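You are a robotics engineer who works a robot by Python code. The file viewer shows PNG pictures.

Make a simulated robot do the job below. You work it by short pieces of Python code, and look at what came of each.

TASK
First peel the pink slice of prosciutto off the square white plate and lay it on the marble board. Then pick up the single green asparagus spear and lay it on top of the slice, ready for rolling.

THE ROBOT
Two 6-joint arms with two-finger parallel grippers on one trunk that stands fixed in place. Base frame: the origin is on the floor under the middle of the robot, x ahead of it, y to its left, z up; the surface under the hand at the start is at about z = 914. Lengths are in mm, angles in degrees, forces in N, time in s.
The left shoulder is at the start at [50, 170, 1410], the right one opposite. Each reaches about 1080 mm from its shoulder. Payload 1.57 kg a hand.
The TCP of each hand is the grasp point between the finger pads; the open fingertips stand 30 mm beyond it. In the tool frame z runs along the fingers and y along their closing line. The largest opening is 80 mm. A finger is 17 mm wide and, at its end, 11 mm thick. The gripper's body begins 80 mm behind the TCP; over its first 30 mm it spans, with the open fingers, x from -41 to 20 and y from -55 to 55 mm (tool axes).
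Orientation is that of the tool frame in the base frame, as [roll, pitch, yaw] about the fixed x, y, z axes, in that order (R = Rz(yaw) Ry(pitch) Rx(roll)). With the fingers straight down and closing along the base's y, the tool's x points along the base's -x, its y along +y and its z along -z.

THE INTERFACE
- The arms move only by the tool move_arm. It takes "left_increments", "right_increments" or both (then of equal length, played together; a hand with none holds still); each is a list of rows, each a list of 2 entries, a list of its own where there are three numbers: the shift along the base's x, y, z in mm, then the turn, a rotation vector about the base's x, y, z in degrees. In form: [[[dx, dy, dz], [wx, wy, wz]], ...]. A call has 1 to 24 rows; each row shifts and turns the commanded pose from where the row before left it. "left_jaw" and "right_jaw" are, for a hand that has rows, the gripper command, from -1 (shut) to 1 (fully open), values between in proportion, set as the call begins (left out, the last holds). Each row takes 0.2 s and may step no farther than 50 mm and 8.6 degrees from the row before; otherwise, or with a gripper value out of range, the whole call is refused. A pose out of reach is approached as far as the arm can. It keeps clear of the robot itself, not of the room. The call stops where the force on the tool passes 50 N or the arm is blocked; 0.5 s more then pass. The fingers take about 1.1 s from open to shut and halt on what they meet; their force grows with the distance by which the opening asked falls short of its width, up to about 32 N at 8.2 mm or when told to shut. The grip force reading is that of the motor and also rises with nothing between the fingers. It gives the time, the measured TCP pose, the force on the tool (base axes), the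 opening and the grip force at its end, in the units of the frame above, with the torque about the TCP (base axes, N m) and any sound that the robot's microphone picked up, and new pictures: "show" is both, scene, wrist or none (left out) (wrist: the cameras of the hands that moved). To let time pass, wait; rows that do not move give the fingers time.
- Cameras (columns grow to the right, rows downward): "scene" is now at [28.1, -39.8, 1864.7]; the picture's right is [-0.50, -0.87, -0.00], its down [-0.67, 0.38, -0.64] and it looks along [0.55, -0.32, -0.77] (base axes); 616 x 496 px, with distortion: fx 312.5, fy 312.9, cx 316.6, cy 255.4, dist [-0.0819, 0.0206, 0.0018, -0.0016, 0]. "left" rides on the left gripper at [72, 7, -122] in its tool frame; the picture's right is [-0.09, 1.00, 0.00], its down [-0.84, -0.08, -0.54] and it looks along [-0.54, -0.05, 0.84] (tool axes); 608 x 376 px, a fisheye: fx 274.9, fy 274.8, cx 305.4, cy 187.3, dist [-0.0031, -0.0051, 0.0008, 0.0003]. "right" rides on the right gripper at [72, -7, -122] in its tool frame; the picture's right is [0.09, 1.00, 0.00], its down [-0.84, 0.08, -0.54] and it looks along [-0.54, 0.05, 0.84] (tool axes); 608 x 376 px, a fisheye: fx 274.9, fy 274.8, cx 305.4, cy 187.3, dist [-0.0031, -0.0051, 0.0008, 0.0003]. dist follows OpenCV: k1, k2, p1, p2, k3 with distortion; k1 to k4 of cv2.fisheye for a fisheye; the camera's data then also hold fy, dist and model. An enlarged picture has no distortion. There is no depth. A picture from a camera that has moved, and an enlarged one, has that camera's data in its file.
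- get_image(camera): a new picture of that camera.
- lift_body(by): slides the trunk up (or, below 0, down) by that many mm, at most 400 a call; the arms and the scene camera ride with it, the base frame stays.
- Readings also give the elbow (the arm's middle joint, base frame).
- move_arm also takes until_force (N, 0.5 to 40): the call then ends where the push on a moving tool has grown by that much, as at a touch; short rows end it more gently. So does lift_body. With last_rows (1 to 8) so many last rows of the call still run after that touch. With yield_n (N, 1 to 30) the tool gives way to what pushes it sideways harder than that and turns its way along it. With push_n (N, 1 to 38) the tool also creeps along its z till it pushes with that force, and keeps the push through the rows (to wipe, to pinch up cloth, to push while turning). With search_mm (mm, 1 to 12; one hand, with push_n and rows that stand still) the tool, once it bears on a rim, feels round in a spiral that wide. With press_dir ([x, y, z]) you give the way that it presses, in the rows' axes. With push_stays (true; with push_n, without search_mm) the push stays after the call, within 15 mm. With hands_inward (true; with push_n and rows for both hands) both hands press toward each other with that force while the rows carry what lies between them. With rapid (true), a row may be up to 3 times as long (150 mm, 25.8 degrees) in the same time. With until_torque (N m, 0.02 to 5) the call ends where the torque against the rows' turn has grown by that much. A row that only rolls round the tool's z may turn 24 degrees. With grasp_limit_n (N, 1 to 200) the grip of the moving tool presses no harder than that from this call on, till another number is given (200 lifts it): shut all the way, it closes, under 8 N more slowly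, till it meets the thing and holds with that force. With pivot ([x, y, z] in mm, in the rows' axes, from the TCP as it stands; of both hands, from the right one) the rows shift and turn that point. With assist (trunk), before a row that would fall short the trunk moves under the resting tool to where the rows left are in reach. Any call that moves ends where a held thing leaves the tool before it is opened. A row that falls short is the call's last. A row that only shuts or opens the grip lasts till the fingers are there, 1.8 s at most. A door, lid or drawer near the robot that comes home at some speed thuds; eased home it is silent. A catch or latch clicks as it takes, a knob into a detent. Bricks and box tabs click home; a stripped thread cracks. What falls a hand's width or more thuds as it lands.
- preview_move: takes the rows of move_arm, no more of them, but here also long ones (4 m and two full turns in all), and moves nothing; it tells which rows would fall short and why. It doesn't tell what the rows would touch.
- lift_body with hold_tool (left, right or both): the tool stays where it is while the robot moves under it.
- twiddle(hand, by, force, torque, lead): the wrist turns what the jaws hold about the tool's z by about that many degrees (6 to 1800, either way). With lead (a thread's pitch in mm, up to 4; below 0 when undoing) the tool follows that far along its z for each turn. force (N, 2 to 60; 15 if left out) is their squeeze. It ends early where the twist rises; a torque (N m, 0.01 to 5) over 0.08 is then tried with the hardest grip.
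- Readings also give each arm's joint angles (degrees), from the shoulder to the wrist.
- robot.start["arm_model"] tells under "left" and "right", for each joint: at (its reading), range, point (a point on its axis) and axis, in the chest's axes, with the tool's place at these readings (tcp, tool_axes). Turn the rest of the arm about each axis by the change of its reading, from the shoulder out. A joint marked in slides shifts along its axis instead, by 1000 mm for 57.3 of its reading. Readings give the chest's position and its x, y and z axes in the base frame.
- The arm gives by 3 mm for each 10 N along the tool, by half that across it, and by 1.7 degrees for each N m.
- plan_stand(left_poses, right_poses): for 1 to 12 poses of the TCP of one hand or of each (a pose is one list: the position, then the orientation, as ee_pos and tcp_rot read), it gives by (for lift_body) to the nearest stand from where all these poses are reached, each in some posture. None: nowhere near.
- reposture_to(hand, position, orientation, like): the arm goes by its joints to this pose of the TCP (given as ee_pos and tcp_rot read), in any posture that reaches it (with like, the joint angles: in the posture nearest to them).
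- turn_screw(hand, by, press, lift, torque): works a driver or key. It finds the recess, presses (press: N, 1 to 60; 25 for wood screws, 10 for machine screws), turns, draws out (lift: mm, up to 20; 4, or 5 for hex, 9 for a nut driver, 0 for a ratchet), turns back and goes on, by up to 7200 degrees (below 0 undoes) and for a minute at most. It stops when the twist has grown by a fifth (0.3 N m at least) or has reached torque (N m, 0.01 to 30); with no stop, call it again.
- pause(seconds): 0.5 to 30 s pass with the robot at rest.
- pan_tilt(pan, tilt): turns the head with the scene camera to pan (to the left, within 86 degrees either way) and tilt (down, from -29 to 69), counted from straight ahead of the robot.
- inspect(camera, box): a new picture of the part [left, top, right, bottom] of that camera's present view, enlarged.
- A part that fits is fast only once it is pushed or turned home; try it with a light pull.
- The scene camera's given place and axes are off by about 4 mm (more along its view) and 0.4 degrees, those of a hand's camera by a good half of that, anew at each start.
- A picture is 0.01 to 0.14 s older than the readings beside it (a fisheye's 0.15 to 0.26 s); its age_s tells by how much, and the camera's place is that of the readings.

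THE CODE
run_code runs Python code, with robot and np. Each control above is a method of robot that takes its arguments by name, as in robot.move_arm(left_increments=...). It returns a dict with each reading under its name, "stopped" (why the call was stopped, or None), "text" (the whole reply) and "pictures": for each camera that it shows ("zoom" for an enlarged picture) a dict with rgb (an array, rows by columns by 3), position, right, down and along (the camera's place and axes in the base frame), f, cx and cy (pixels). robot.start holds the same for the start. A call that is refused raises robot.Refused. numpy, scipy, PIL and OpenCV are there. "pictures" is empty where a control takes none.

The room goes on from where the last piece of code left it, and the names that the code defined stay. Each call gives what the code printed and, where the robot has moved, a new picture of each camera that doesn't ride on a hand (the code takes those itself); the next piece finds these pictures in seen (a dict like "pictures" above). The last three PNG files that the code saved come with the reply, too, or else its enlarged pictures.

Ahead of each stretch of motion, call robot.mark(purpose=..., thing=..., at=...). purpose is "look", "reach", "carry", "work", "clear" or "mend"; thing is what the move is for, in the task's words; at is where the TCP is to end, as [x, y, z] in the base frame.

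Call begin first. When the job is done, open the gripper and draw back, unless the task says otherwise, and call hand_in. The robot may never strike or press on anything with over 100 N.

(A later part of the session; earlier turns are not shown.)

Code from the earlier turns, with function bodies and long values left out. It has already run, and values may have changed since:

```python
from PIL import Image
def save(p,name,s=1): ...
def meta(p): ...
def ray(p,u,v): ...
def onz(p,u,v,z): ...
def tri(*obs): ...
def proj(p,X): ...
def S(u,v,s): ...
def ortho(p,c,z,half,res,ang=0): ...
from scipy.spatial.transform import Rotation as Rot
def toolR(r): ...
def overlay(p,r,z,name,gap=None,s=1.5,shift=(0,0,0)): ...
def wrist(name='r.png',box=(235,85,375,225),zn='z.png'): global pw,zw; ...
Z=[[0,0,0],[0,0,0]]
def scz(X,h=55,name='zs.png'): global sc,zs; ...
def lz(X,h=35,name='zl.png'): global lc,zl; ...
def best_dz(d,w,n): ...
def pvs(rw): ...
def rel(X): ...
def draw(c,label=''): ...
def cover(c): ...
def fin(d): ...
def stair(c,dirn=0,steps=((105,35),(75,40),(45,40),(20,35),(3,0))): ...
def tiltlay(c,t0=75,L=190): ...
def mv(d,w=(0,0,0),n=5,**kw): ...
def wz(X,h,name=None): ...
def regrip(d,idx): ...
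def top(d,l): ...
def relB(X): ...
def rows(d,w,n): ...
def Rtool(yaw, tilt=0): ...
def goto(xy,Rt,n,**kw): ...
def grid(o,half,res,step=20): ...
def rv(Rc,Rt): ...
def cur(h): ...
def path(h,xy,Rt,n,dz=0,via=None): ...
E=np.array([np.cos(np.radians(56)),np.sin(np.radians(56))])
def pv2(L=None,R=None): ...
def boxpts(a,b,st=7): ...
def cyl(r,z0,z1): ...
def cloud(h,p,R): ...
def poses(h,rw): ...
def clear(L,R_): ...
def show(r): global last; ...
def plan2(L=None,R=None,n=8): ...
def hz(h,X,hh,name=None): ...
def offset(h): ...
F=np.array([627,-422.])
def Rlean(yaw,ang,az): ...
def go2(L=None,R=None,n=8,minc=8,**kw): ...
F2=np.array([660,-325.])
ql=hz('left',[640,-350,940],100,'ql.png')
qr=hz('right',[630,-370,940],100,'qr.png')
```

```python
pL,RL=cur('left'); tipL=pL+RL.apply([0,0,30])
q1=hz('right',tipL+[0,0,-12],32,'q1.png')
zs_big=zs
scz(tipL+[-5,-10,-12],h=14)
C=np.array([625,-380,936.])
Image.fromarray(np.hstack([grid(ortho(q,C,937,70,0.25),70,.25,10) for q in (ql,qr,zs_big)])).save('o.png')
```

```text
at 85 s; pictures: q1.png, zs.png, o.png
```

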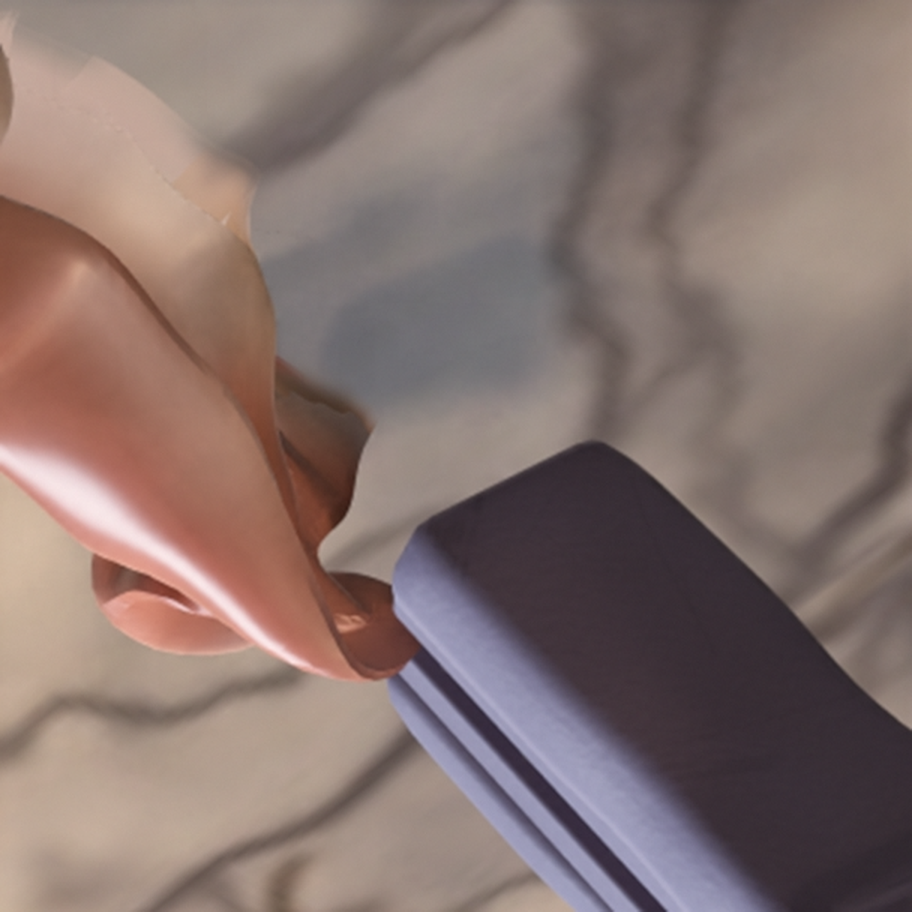

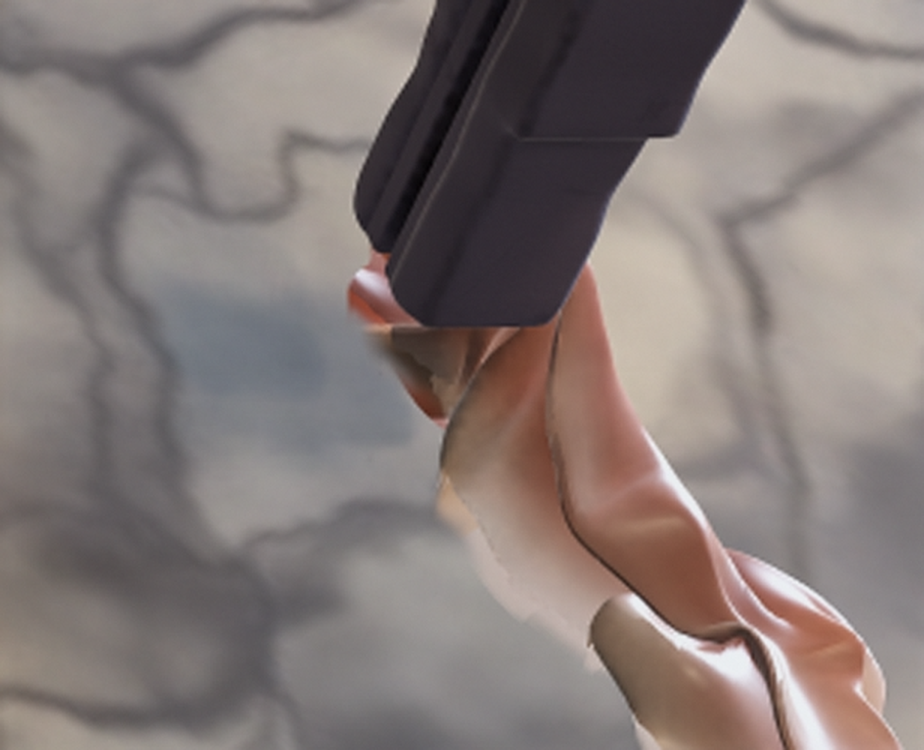

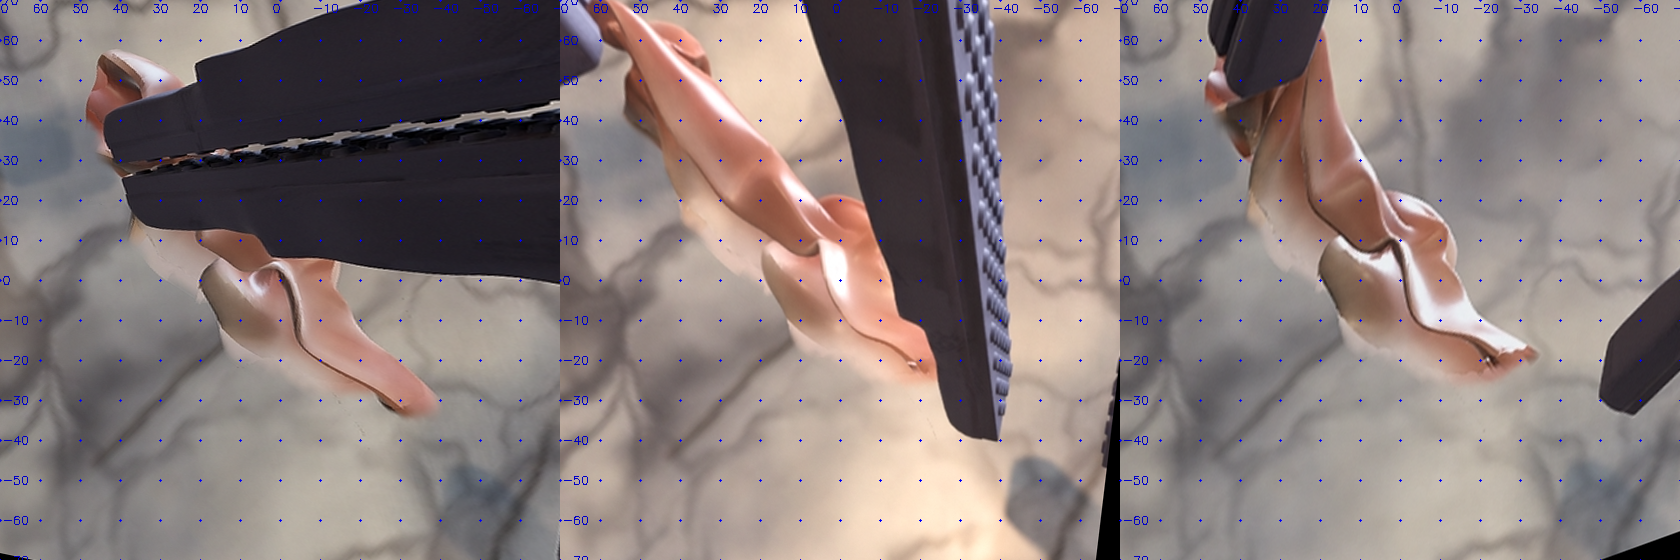

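```python
N=np.array([609.5,-379.5])
Rl=Rlean(115,19,56); F3=(tipL-Rl.apply([0,0,30]))[:2]
robot.mark(purpose='mend',thing='pink slice of prosciutto',at=[N[0],N[1],966])
r=go2((F3,Rl),(N,Rtool(155)),7)
if r:
    r=show(robot.lift_body(by=-8))
    qr=hz('right',[620,-370,940],80,'qr.png'); overlay(qr,r,936,'ov.png')
    scz([625,-365,940],h=22)
```

```text
ok clear [61, 54, 42, 30, 17, 10, 7]
NOT MOVED
at 85 s; pictures: scene
```

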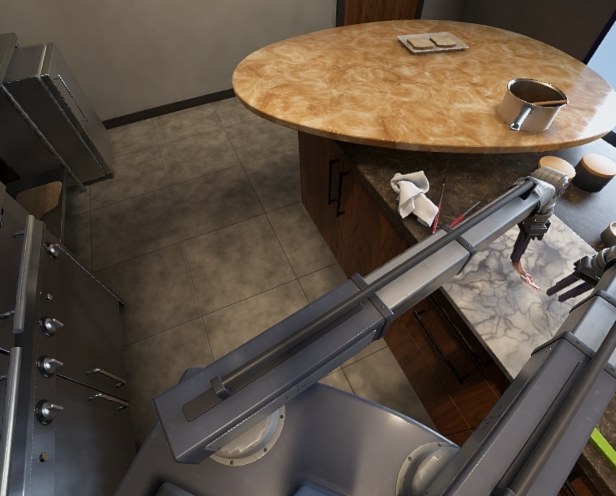

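```python
for yw,ln in [(115,22),(130,20),(140,20),(130,22)]:
    Rl=Rlean(yw,ln,52); F3=(tipL-Rl.apply([0,0,30]))[:2]
    print(yw,ln,clear(path('left',F3,Rl,2),path('right',N,Rtool(155),2)))
Rl=Rlean(130,21,52); F3=(tipL-Rl.apply([0,0,30]))[:2]
N=np.array([611,-378.])
r=go2((F3,Rl),(N,Rtool(155)),7)
if r:
    r=show(robot.lift_body(by=-8))
    qr=hz('right',[620,-370,940],80,'qr.png'); overlay(qr,r,936,'ov.png')
    scz([625,-365,940],h=22)
```

```text
115 22 [38, 13]
130 20 [37, 15]
140 20 [38, 20]
130 22 [39, 19]
ok clear [61, 54, 42, 31, 22, 17, 15]
t 87.2 None
  left [[663.2, -321.6, 1000.5], [-159.8, 4.4, 130.7], [0.2, -0.1, -0.4], 1.9, 12.9, [-33.0, 0.0, 10.5, 11.7, 20.7, -91.7, -16.8]]
  right [[610.1, -377.9, 986.0], [-179.9, 0.3, 154.7], [0.4, 0.5, -0.4], 21.5, 0.2, [20.2, 0.0, 5.6, 5.6, -0.2, -89.6, 5.0]]
t 88.1 None
  left [[665.3, -321.1, 990.7], [-159.7, 4.4, 130.7], [-0.6, 0.1, -0.5], 1.9, 12.9, [-32.9, 0.0, 10.5, 11.7, 20.8, -91.7, -16.8]]
  right [[611.0, -378.6, 977.3], [180.0, 0.3, 154.7], [0.8, -0.1, 0.3], 21.5, 0.2, [20.3, 0.0, 5.6, 5.6, -0.1, -89.7, 4.9]]
at 88 s; pictures: scene, qr.png, ov.png, zs.png
```

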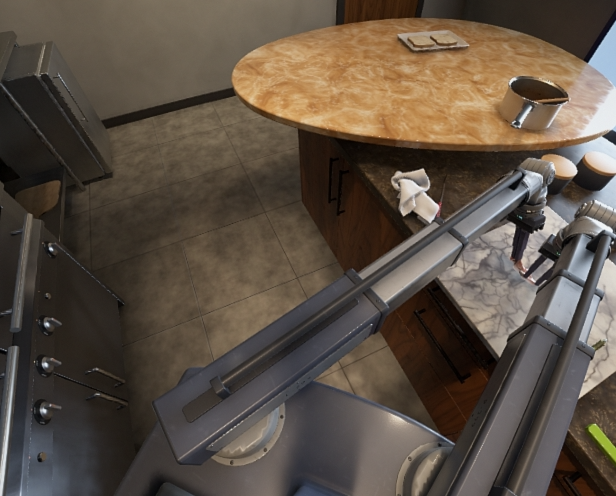

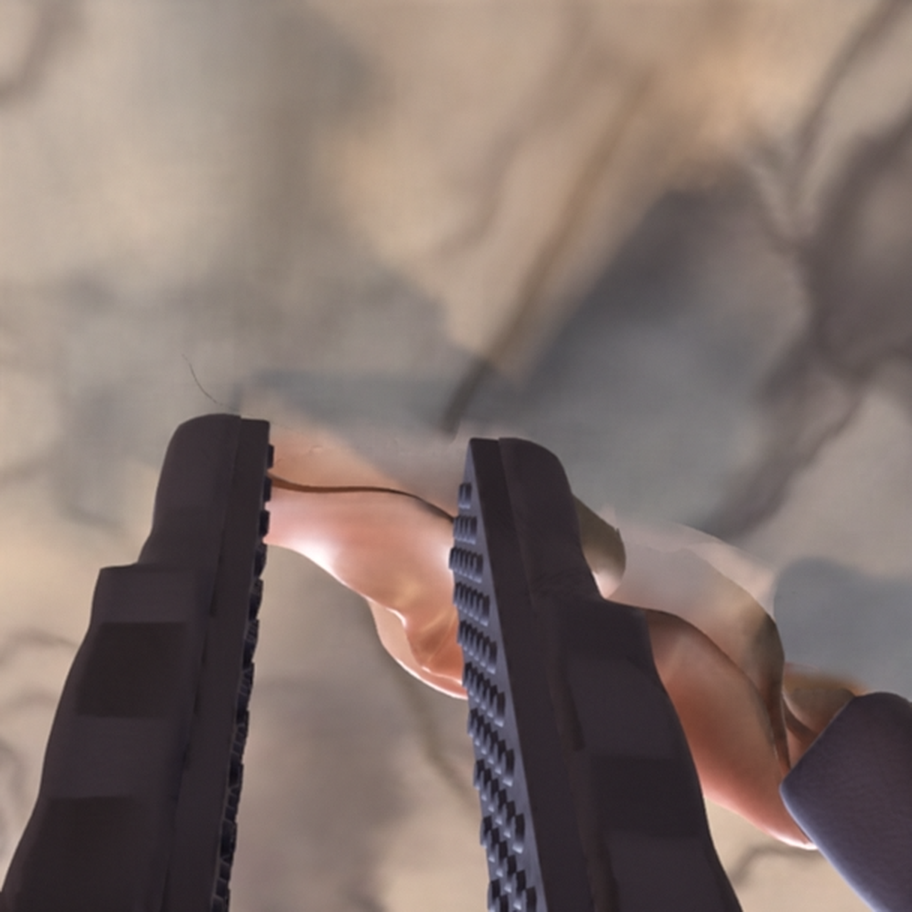

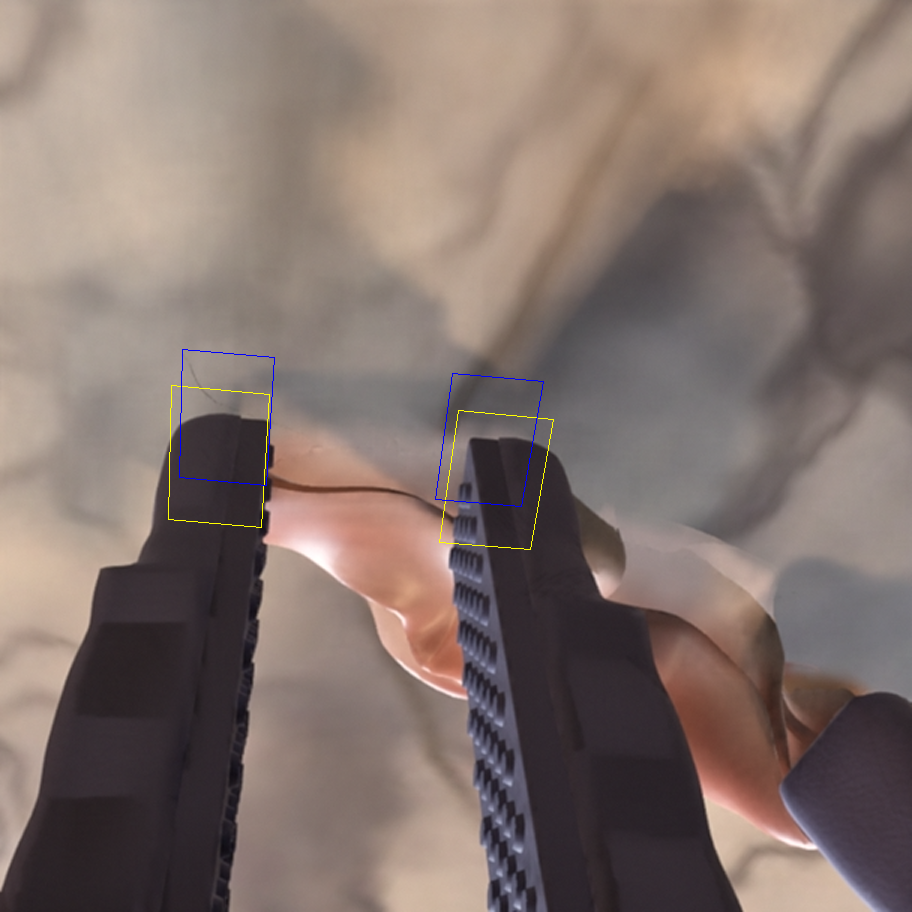

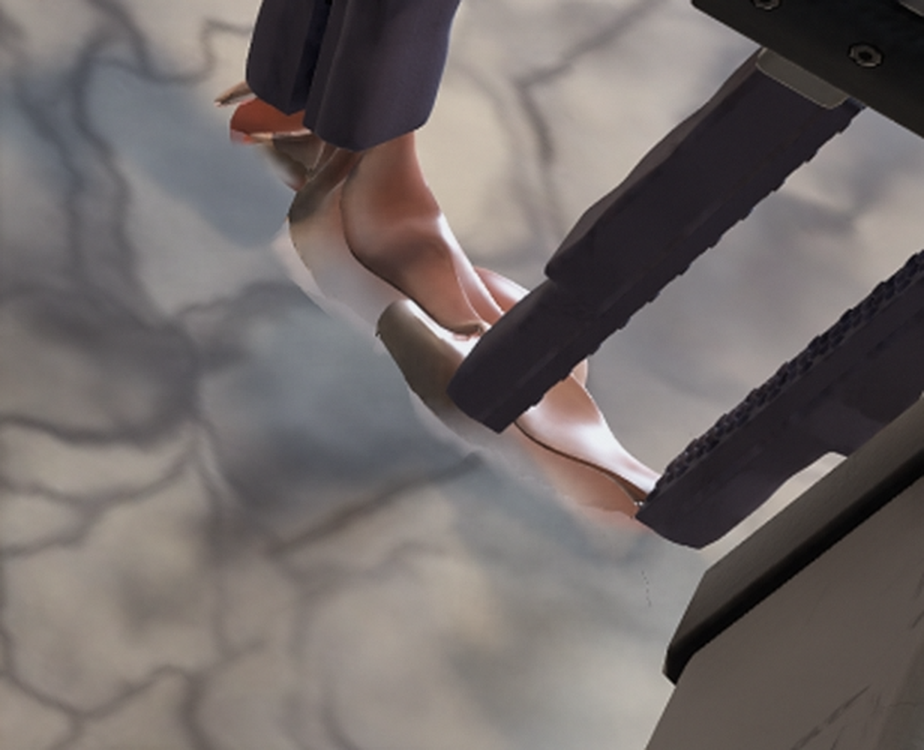

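```python
pR,RR=cur('right'); N=(pR+RR.apply([-3.5,0,0]))[:2]
r=go2(None,(N,Rtool(155)),2)
r=show(robot.lift_body(by=-14,until_force=2.5))
qr=hz('right',[620,-370,940],80,'qr0.png')
if r['right_wrist_force'][2]>2.5:
    r=show(robot.move_arm(right_increments=[Z],right_jaw=-1,grasp_limit_n=12))
    qr=hz('right',[620,-370,940],80,'qr.png')
    scz([625,-365,940],h=22)
```

```text
ok clear [15, 14]
t 88.7 None
  left [[665.4, -321.1, 990.7], [-159.7, 4.4, 130.7], [0.3, -0.3, -0.5], 1.9, 13.3, [-32.9, 0.0, 10.5, 11.7, 20.8, -91.7, -16.8]]
  right [[614.8, -380.4, 977.5], [179.7, 0.0, 155.2], [-0.4, -0.6, -0.6], 21.5, 0.0, [20.4, 0.0, 5.8, 5.8, 0.3, -90.1, 4.3]]
t 90.3 the force on the tool changed by as much as was asked; the commanded pose is now the measured one
  left [[663.1, -321.3, 981.2], [-159.7, 4.4, 130.7], [-0.3, -0.8, 0.4], 1.9, 13.2, [-32.9, 0.0, 10.5, 11.7, 20.8, -91.7, -16.8]]
  right [[614.9, -380.0, 966.7], [180.0, 0.0, 155.4], [0.8, 0.5, 8.2], 21.6, 0.0, [20.3, 0.0, 5.8, 5.8, 0.1, -90.0, 4.3]]
t 92.1 None
  left [[663.1, -321.3, 981.2], [-159.7, 4.4, 130.7], [0.4, -0.2, -0.7], 1.9, 13.1, [-32.9, 0.0, 10.5, 11.7, 20.8, -91.7, -16.8]]
  right [[614.4, -380.5, 966.7], [179.7, 0.0, 155.4], [0.8, -1.5, 9.4], 1.5, 18.3, [20.5, 0.0, 5.8, 5.8, 0.2, -90.0, 4.2]]
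at 92 s; pictures: scene, qr0.png, qr.png, zs.png
```

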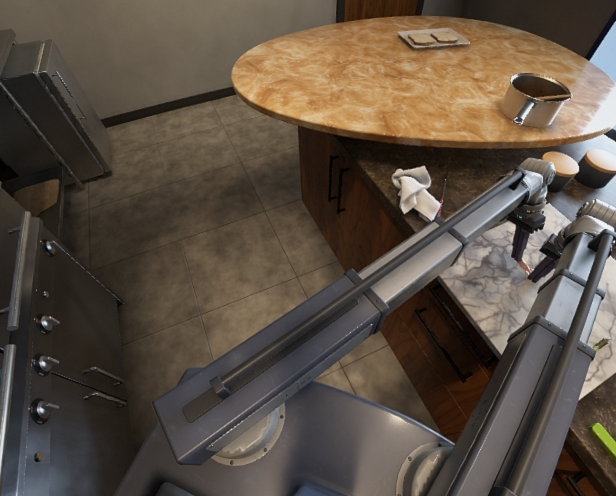

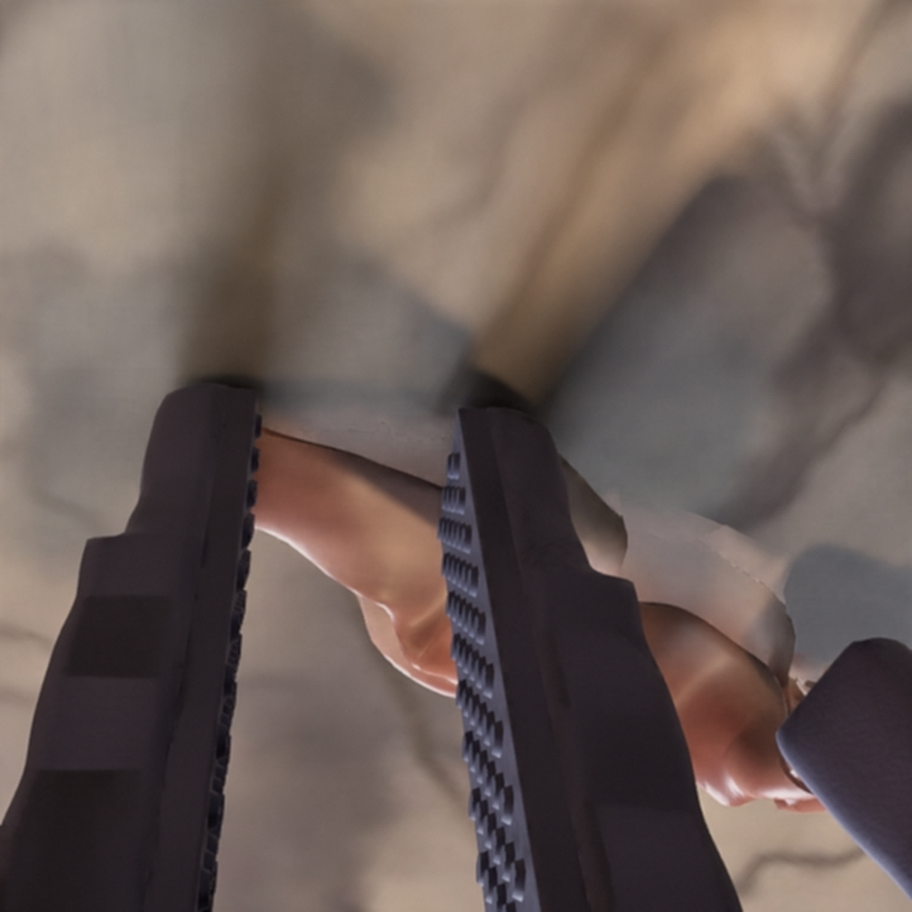

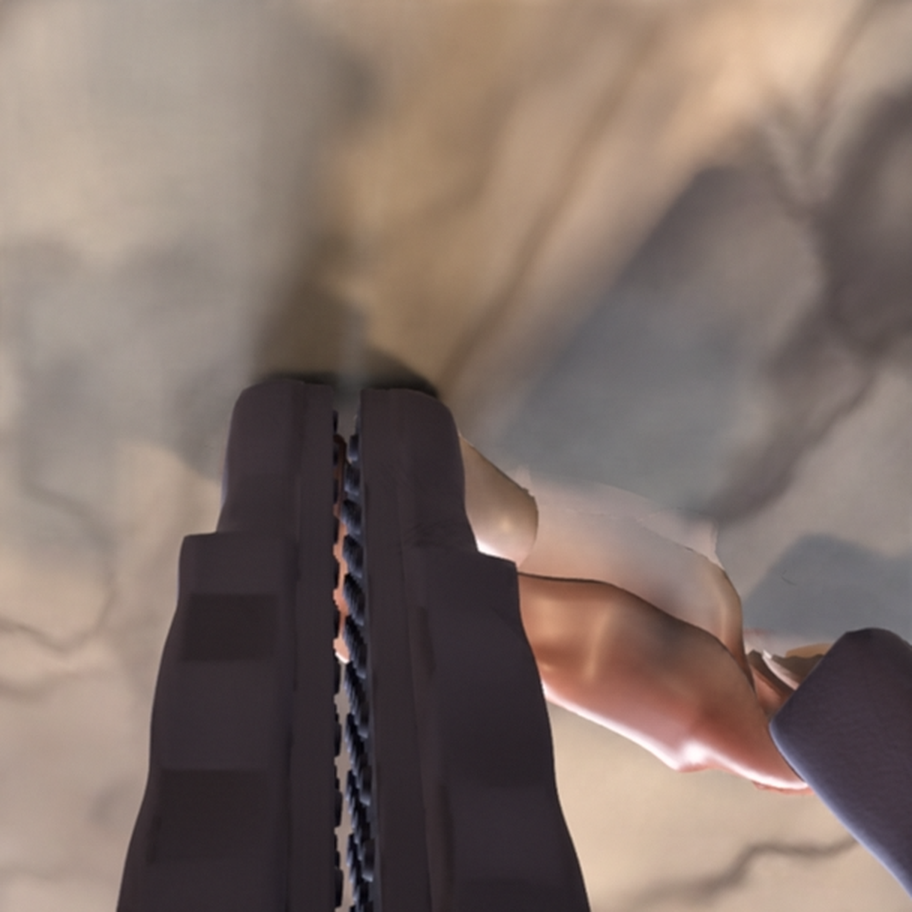

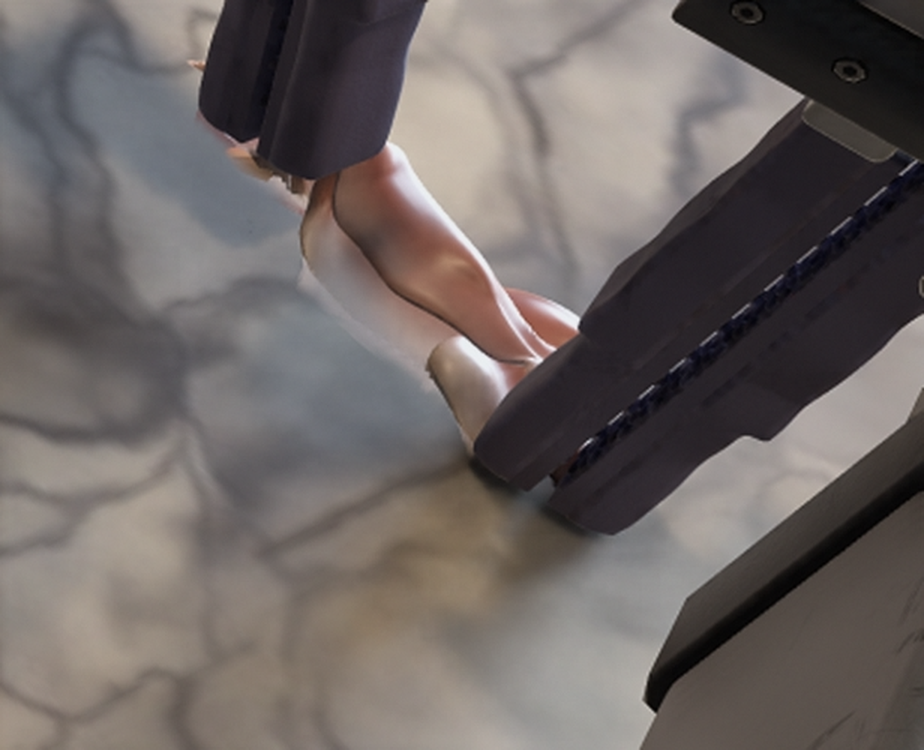

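```python
def tip(h): p,R=cur(h); return p+R.apply([0,0,30])
def at_tip(xy,R): return (np.array(xy[:2])-R.apply([0,0,30])[:2],R)
def sep(): return np.linalg.norm(tip('left')-tip('right')).round(1)
print(sep())
Mid=(tip('left')+tip('right'))[:2]/2
robot.mark(purpose='mend',thing='pink slice of prosciutto',at=[*(Mid-E*50),1030])
r=show(robot.lift_body(by=55))
r=go2(at_tip(Mid+E*42,Rtool(146,14)),at_tip(Mid-E*42,Rtool(146,-14)),6)
print(sep())
def views(dz=-20,hs=26,hw=90):
    global ql,qr
    X=(tip('left')+tip('right'))/2+[0,0,dz]
    ql=hz('left',X,hw,'ql.png'); qr=hz('right',X,hw,'qr.png'); scz(X,h=hs)
views()
```

```text
67.9
t 93.4 None
  left [[663.2, -320.7, 1035.7], [-159.7, 4.4, 130.7], [0.1, -0.4, 0.3], 1.9, 12.7, [-33.0, 0.0, 10.5, 11.7, 20.7, -91.7, -16.8]]
  right [[613.5, -378.7, 1020.4], [179.8, -0.2, 155.4], [-0.9, -0.2, -1.2], 1.5, 19.1, [20.4, 0.0, 5.8, 5.8, 0.3, -90.1, 4.2]]
ok clear [15, 23, 31, 36, 40, 41]
t 95.6 None
  left [[664.8, -315.0, 1026.1], [-165.9, 0.2, 145.9], [-0.1, 0.5, 0.8], 1.9, 12.8, [-34.3, 0.0, 10.3, 11.4, 14.2, -89.7, 0.2]]
  right [[609.7, -397.3, 1027.3], [165.9, -0.2, 146.0], [0.4, 0.5, 0.3], 1.5, 18.7, [27.0, 0.0, 5.6, 5.6, 14.0, -88.3, 6.8]]
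84.4
at 96 s; pictures: scene, ql.png, qr.png, zs.png
```

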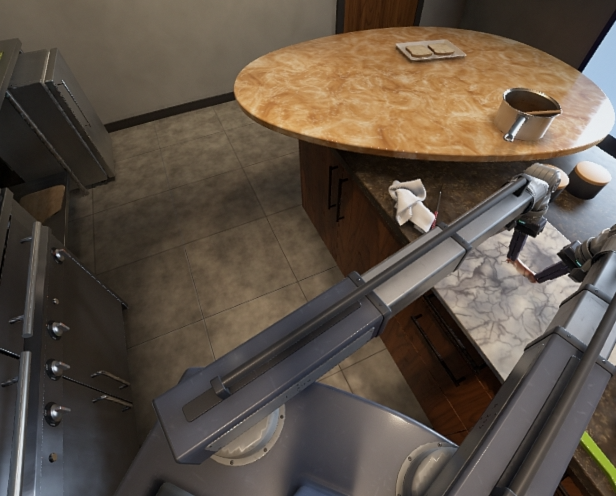

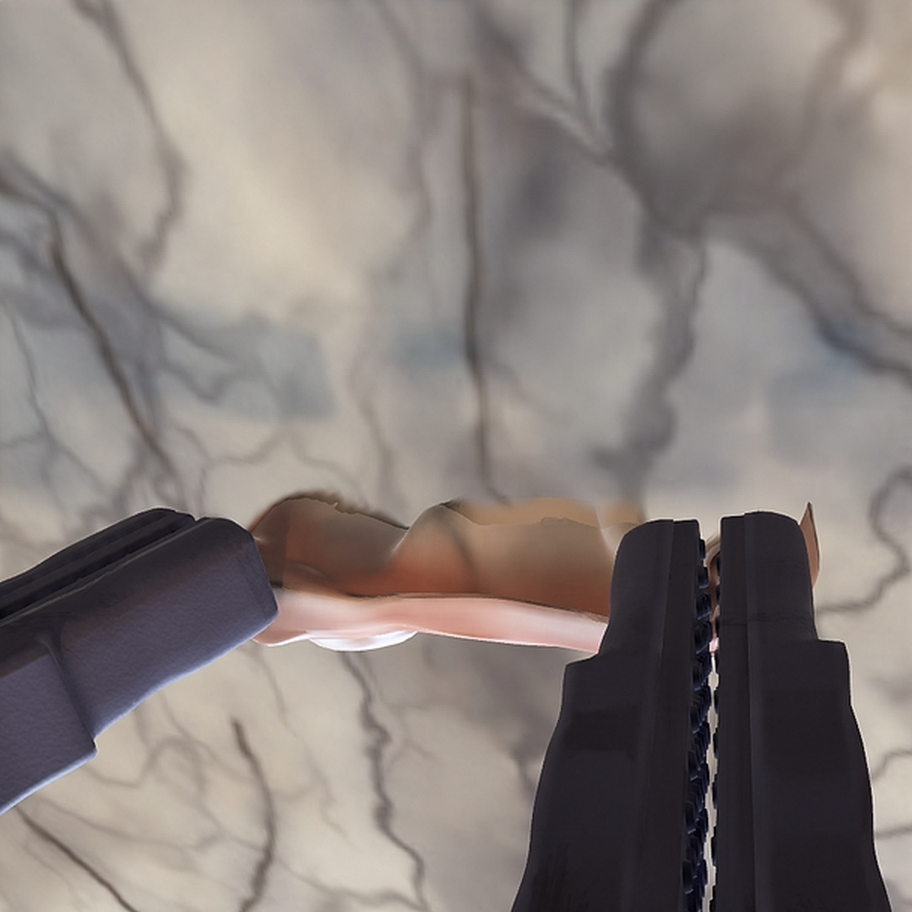

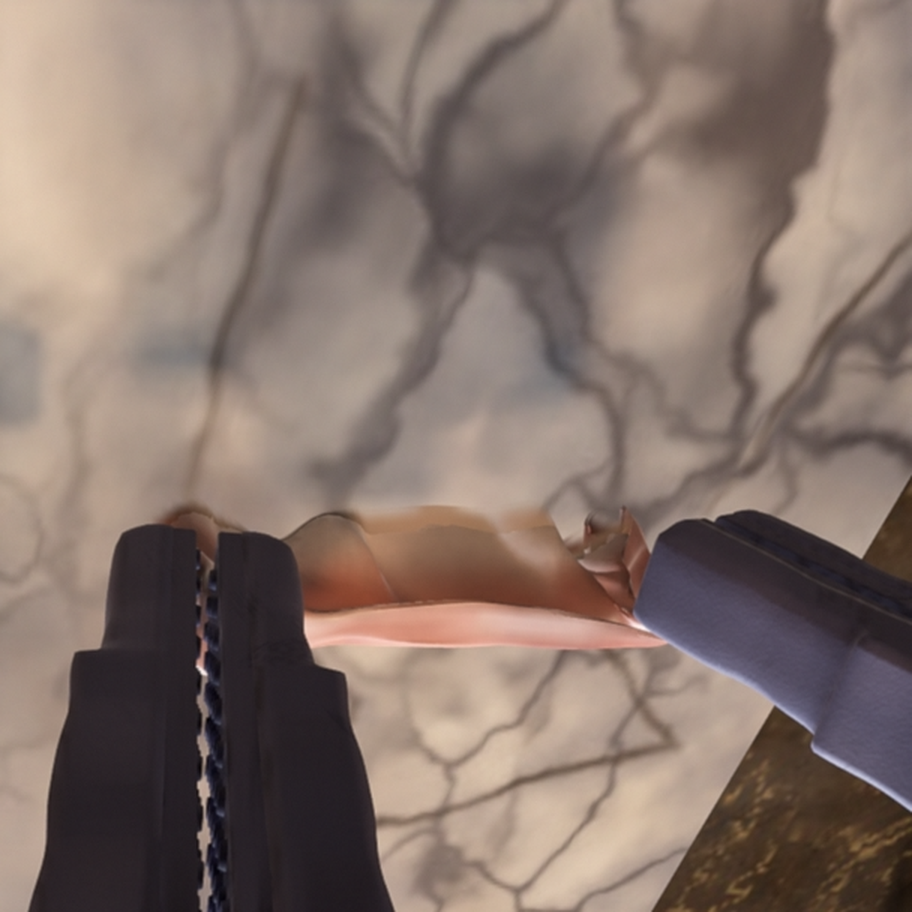

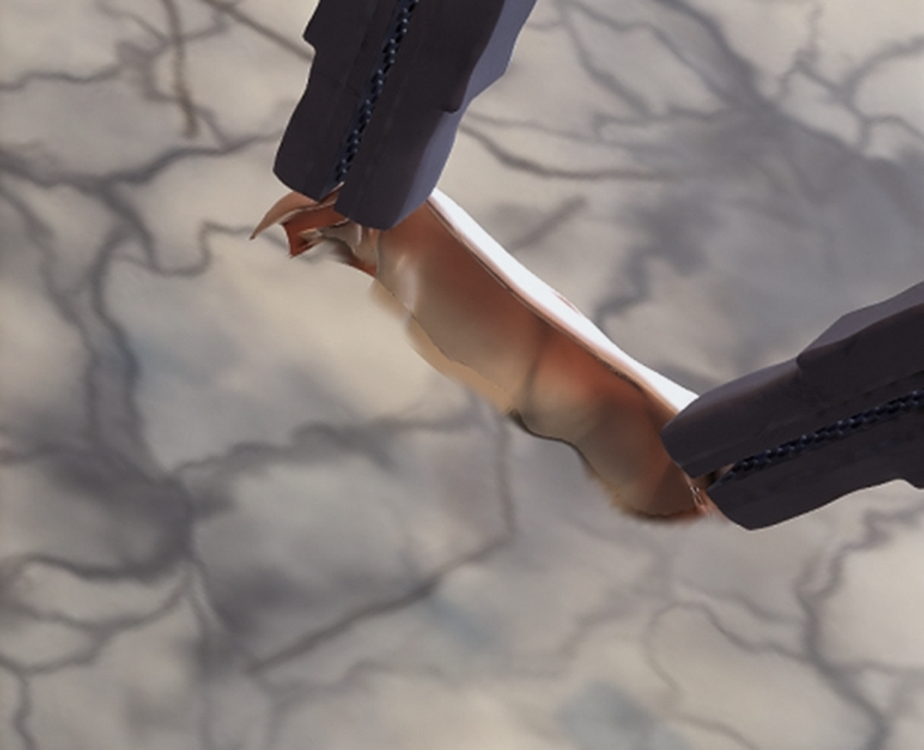

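```python
r=go2(at_tip(Mid+E*46.5,Rtool(146,14)),at_tip(Mid-E*46.5,Rtool(146,-14)),3)
print(sep())
views(hs=20,hw=70)
```

```text
ok clear [43, 48, 50]
t 96.8 None
  left [[664.0, -312.5, 1028.9], [-166.2, -0.3, 145.9], [-0.2, -0.5, -0.2], 1.9, 12.6, [-34.2, 0.0, 10.3, 11.4, 13.9, -90.2, 0.1]]
  right [[606.4, -398.2, 1028.2], [166.1, 0.3, 145.9], [0.2, -0.2, -0.5], 1.5, 18.7, [27.2, 0.0, 5.4, 5.4, 13.7, -88.1, 6.5]]
88.9
at 97 s; pictures: scene, ql.png, qr.png, zs.png
```

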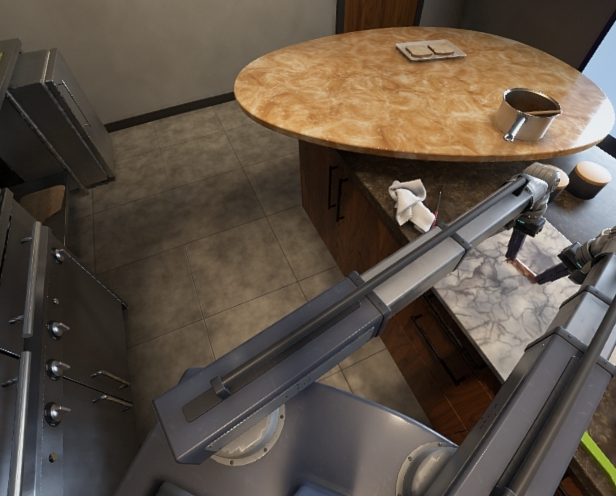

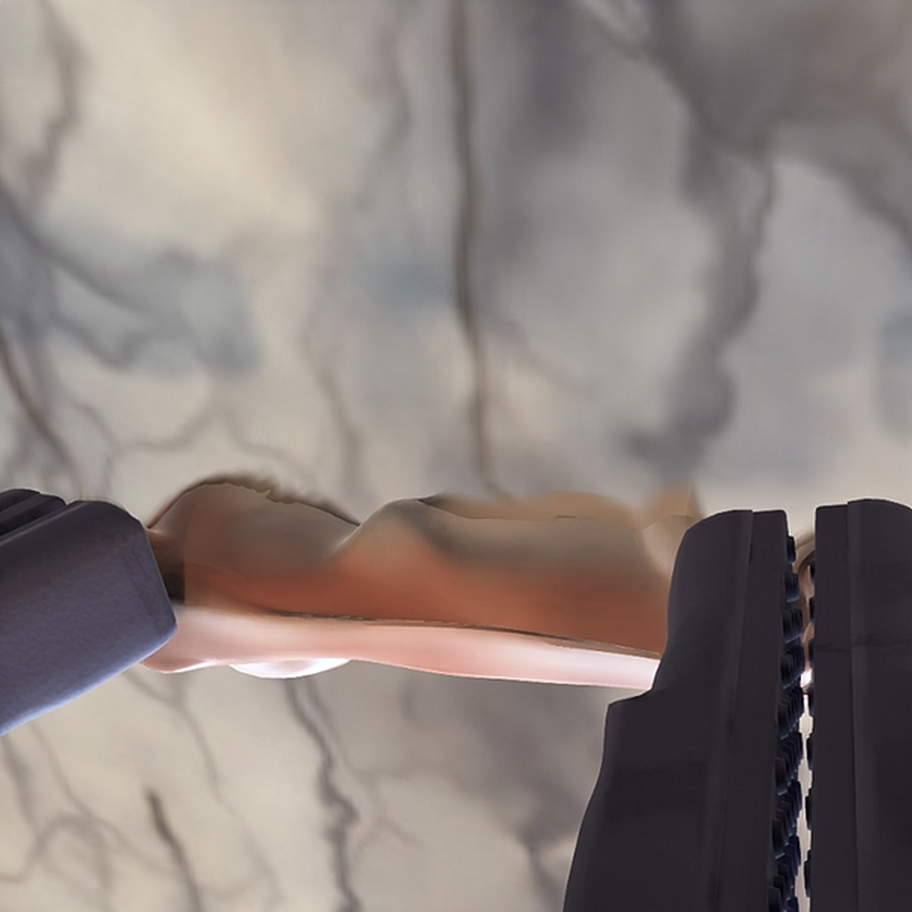

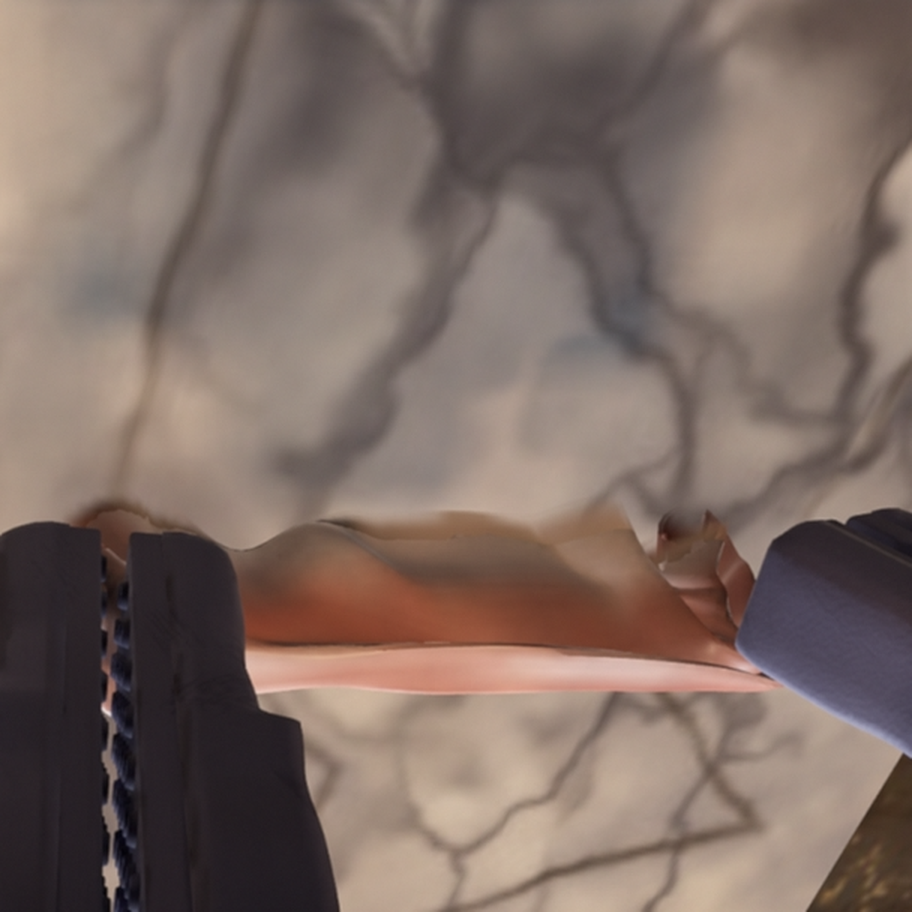

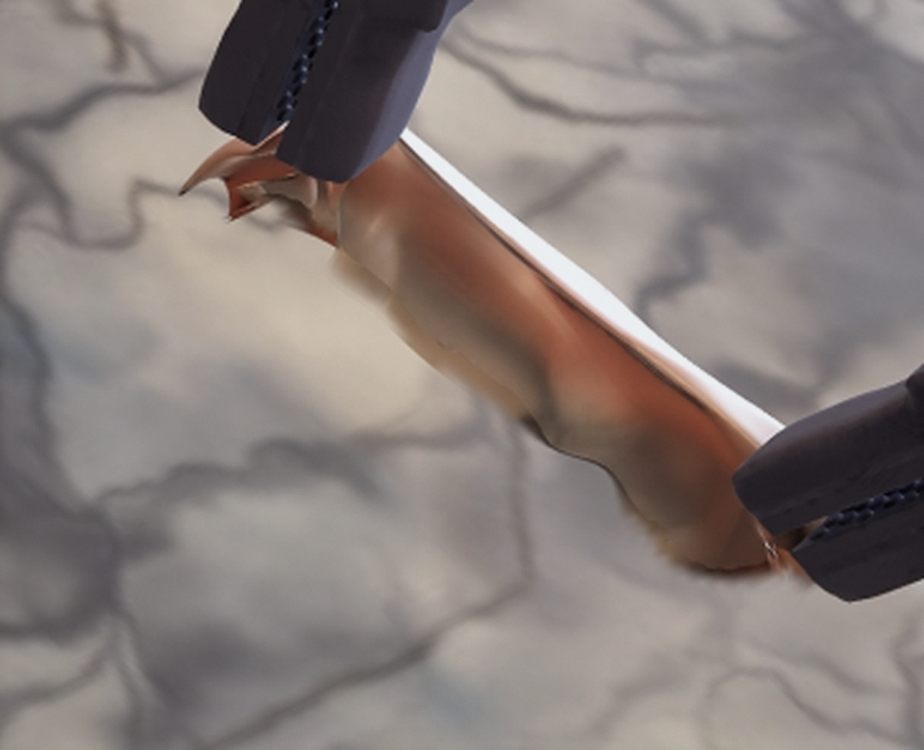

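```python
D=np.array([E[1],-E[0]])
def relM(X): 
    m=(tip('left')+tip('right'))/2; d=np.array(X)-m; return np.round([d[:2]@E,d[:2]@D,d[2]],1)
print(tip('left'),tip('right'))
for nm,a,b,c in [('corner',(333,252),(693,484),(622,505)),('ear',(530,420),(428,496),(335,519)),('far tip',(181,194),None,(708,511)),('near bulge',(660,548),(240,472),None),('red',(232,219),None,(664,514))]:
    ob=[(zs,*S(*a,1.5))]+([(ql,*S(*b,1.5))] if b else [])+([(qr,*S(*c,1.5))] if c else [])
    X,e=tri(*ob); print(nm,e,relM(X))
m=(tip('left')+tip('right'))/2
for q,uv in ((ql,(450,625)),(ql,(450,672)),(qr,(480,645)),(qr,(480,694)),(zs,(570,298)),(zs,(585,280)),(ql,(290,678))):
    print(uv,[relM(onz(q,*S(*uv,1.5),m[2]+dz)).tolist() for dz in (0,-10,-30)])
```

```text
[ 659.86174903 -318.34008032  999.76637096] [ 610.56669813 -392.31778633  999.07890474]
corner [2.1, 1.9, 1.4] [ 26.5  -2.  -14.7]
ear [1.1, 1.2, 1.0] [-10.1   1.  -19.2]
far tip [0.1, 0.1] [ 50.8   7.  -31.4]
near bulge [0.1, 0.1] [-34.8  -3.8 -18.2]
red [0.5, 0.5] [ 42.3   6.5 -28.9]
(450, 625) [[0.3, 7.2, 0.0], [-5.8, 12.8, -10.0], [-18.0, 23.8, -30.0]]
(450, 672) [[-1.2, 13.5, 0.0], [-7.4, 19.5, -10.0], [-19.9, 31.4, -30.0]]
(480, 645) [[1.2, 9.1, 0.0], [7.4, 14.8, -10.0], [19.6, 26.1, -30.0]]
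(480, 694) [[2.9, 15.8, 0.0], [9.1, 21.9, -10.0], [21.6, 34.2, -30.0]]
(570, 298) [[-0.4, 8.0, 0.0], [-0.0, 18.5, -10.0], [0.7, 39.3, -30.0]]
(585, 280) [[0.2, 13.0, 0.0], [0.5, 23.5, -10.0], [1.3, 44.5, -30.0]]
(290, 678) [[-23.1, 15.3, 0.0], [-30.8, 21.4, -10.0], [-46.3, 33.6, -30.0]]
at 97 s; pictures: none, as the robot has not moved
```

```python
E3=np.r_[E,0]
def Rtwo(out,fw): return Rot.from_rotvec(E3*fw,degrees=True)*Rtool(146,out)
print(Rtwo(10,40).apply([0,0,-1]),D)
tL,tR=tip('left'),tip('right')
robot.mark(purpose='mend',thing='pink slice of prosciutto',at=(cur('right')[0]+[0,0,55]).tolist())
r=go2(at_tip(tL,Rtwo(12,42)),at_tip(tR,Rtwo(-12,42)),8)
print(sep())
views(hs=20,hw=70,dz=-12)
```

```text
[ 0.62190203 -0.21002067  0.75440651] [ 0.82903757 -0.5591929 ]
left hand would fall short: row 5, 6, 7, 8 (row 5: joint 2, 3 at its end (1 is at the shoulder); short by 8.0 mm and 5.0 degrees; no clear posture reaches the last pose from here; with assist the robo clear [46, 46, 46, 45, 45, 45, 45, 45]
t 98.9 None
  left [[671.4, -319.3, 1044.2], [-167.2, -23.4, 146.2], [-0.1, -0.3, 0.6], 1.9, 13.0, [-34.5, 0.0, 13.4, 13.6, 14.3, -112.5, 6.3]]
  right [[614.9, -402.6, 1045.7], [167.0, -24.3, 146.2], [0.1, -0.2, 0.1], 1.5, 18.7, [27.9, 0.0, 8.3, 8.3, 16.6, -112.0, 11.9]]
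!! left hand out of reach, approached as far as the arm can: row 5 (row 5: joint 2, 3 at its end (1 is at the shoulder); short by 9.0 mm and 5.0 degrees)
!! right hand out of reach, approached as far as the arm can: row 5 (row 5: the arm would meet the robot's body; short by 8.0 mm and 4.0 degrees)
87.3
at 100 s; pictures: scene, ql.png, qr.png, zs.png
```

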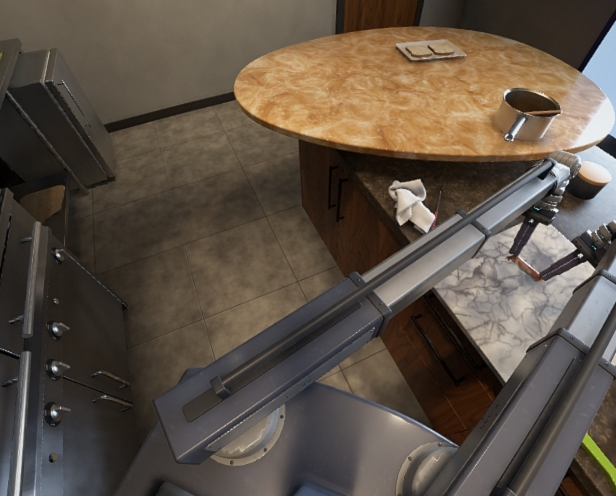

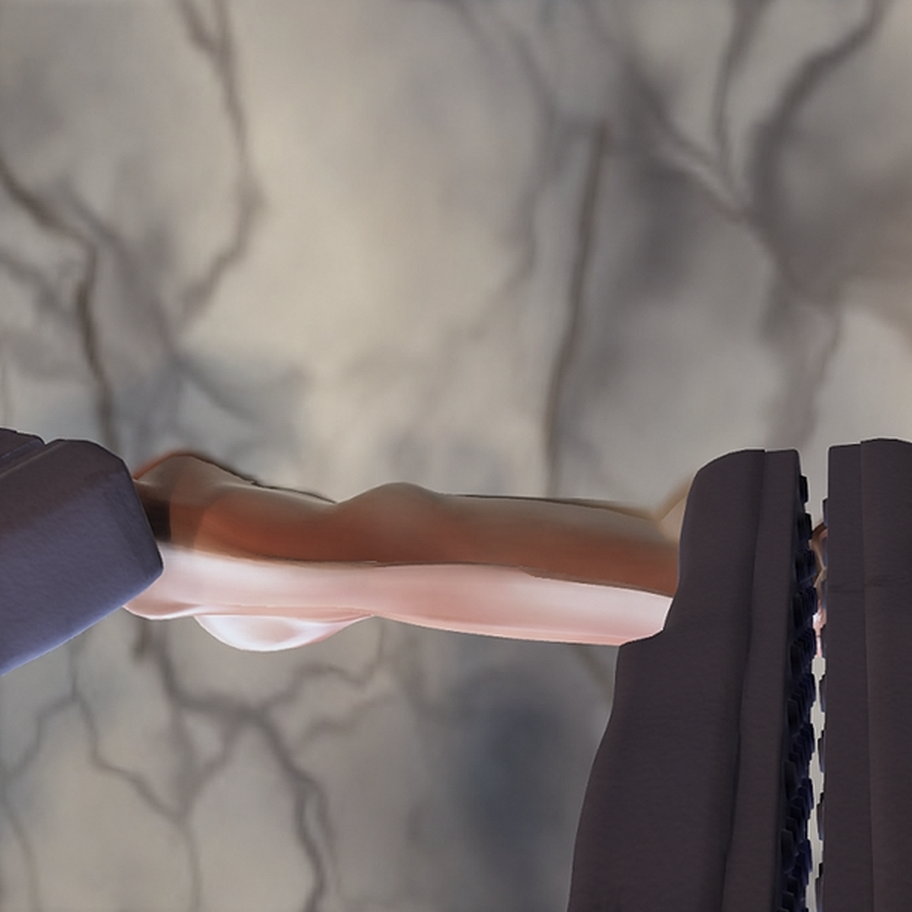

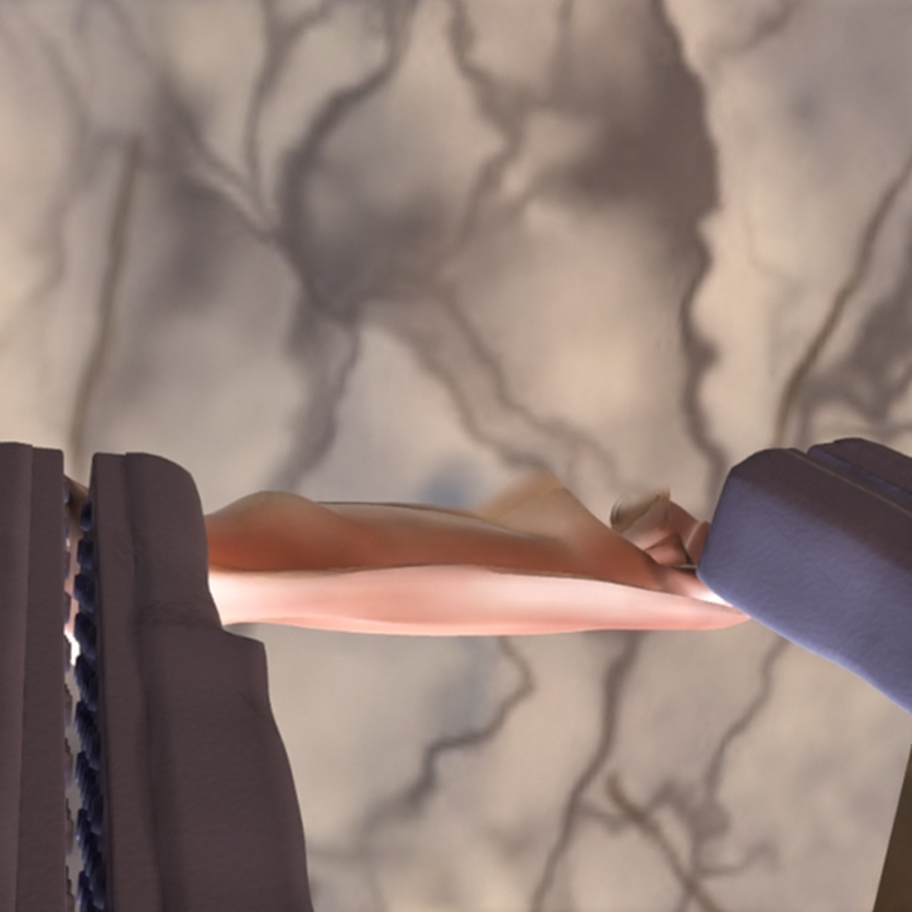

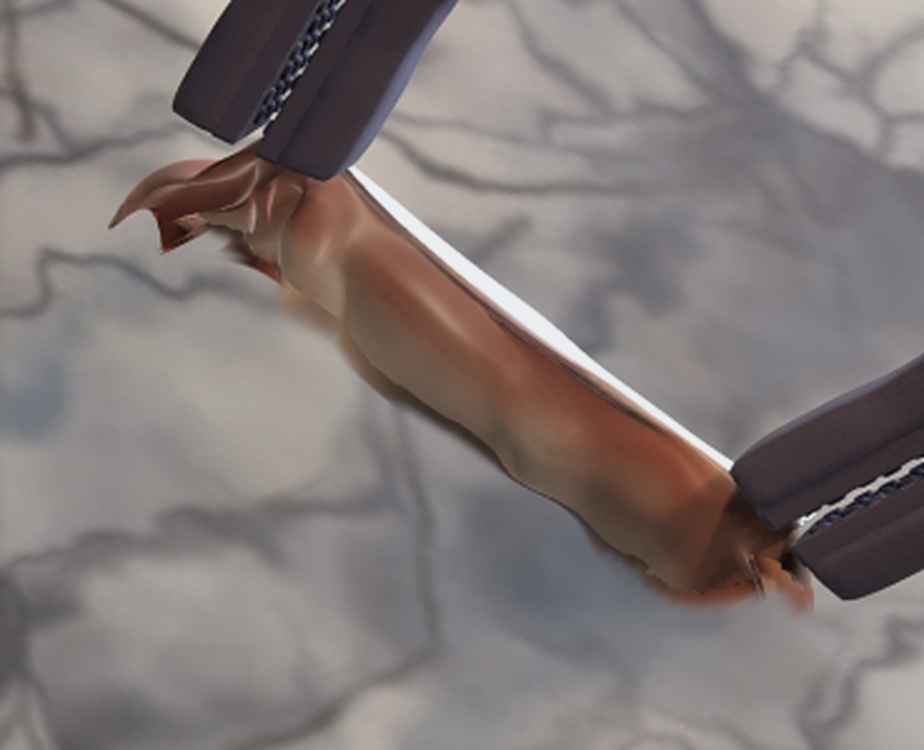

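```python
D3=np.r_[D,0]
print(tip('left'),tip('right'))
robot.mark(purpose='mend',thing='pink slice of prosciutto',at=(cur('right')[0]-D3*25+[0,0,-57]).tolist())
r=show(robot.lift_body(by=-57))
X=(tip('left')+tip('right'))/2; q0=hz('left',X+[0,0,-12],70,'q0.png')
def shift2(d,n=5,**kw):
    a,Ra=cur('left'); b,Rb=cur('right'); d=np.array(d)[:2]
    return go2((a[:2]+d,Ra),(b[:2]+d,Rb),n,**kw)
r=shift2(-D*25)
print(tip('left'),tip('right'),sep())
views(hs=20,hw=70,dz=-12); save(q0,'q0.png',1.5); save(ql,'ql.png',1.5)
```

```text
[ 658.04793347 -318.35986072 1017.35156508] [ 608.65825128 -390.30038496 1019.05867791]
t 101.0 None
  left [[672.1, -317.6, 988.1], [-167.0, -23.4, 146.2], [-0.8, 0.2, -1.5], 1.9, 12.6, [-34.4, 0.0, 13.4, 13.6, 14.4, -112.5, 6.2]]
  right [[613.7, -404.5, 988.7], [166.9, -24.3, 146.2], [0.4, 0.3, -0.6], 1.5, 18.3, [27.9, 0.0, 8.3, 8.3, 16.6, -112.0, 11.9]]
ok clear [48, 48, 48, 48, 48]
t 102.3 None
  left [[651.4, -303.8, 986.4], [-166.9, -23.4, 146.2], [-0.9, -0.4, 0.2], 1.9, 13.0, [-34.4, 0.0, 12.7, 12.9, 14.5, -112.6, 6.2]]
  right [[594.4, -389.5, 987.5], [166.9, -24.4, 146.2], [-0.1, 0.4, -0.2], 1.5, 18.4, [27.7, 0.0, 7.6, 7.6, 16.8, -112.0, 12.2]]
[ 637.97439072 -302.99484854  959.58387152] [ 588.15206142 -377.13485909  960.89048002] 89.3
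at 102 s; pictures: scene, zs.png, q0.png, ql.png
```

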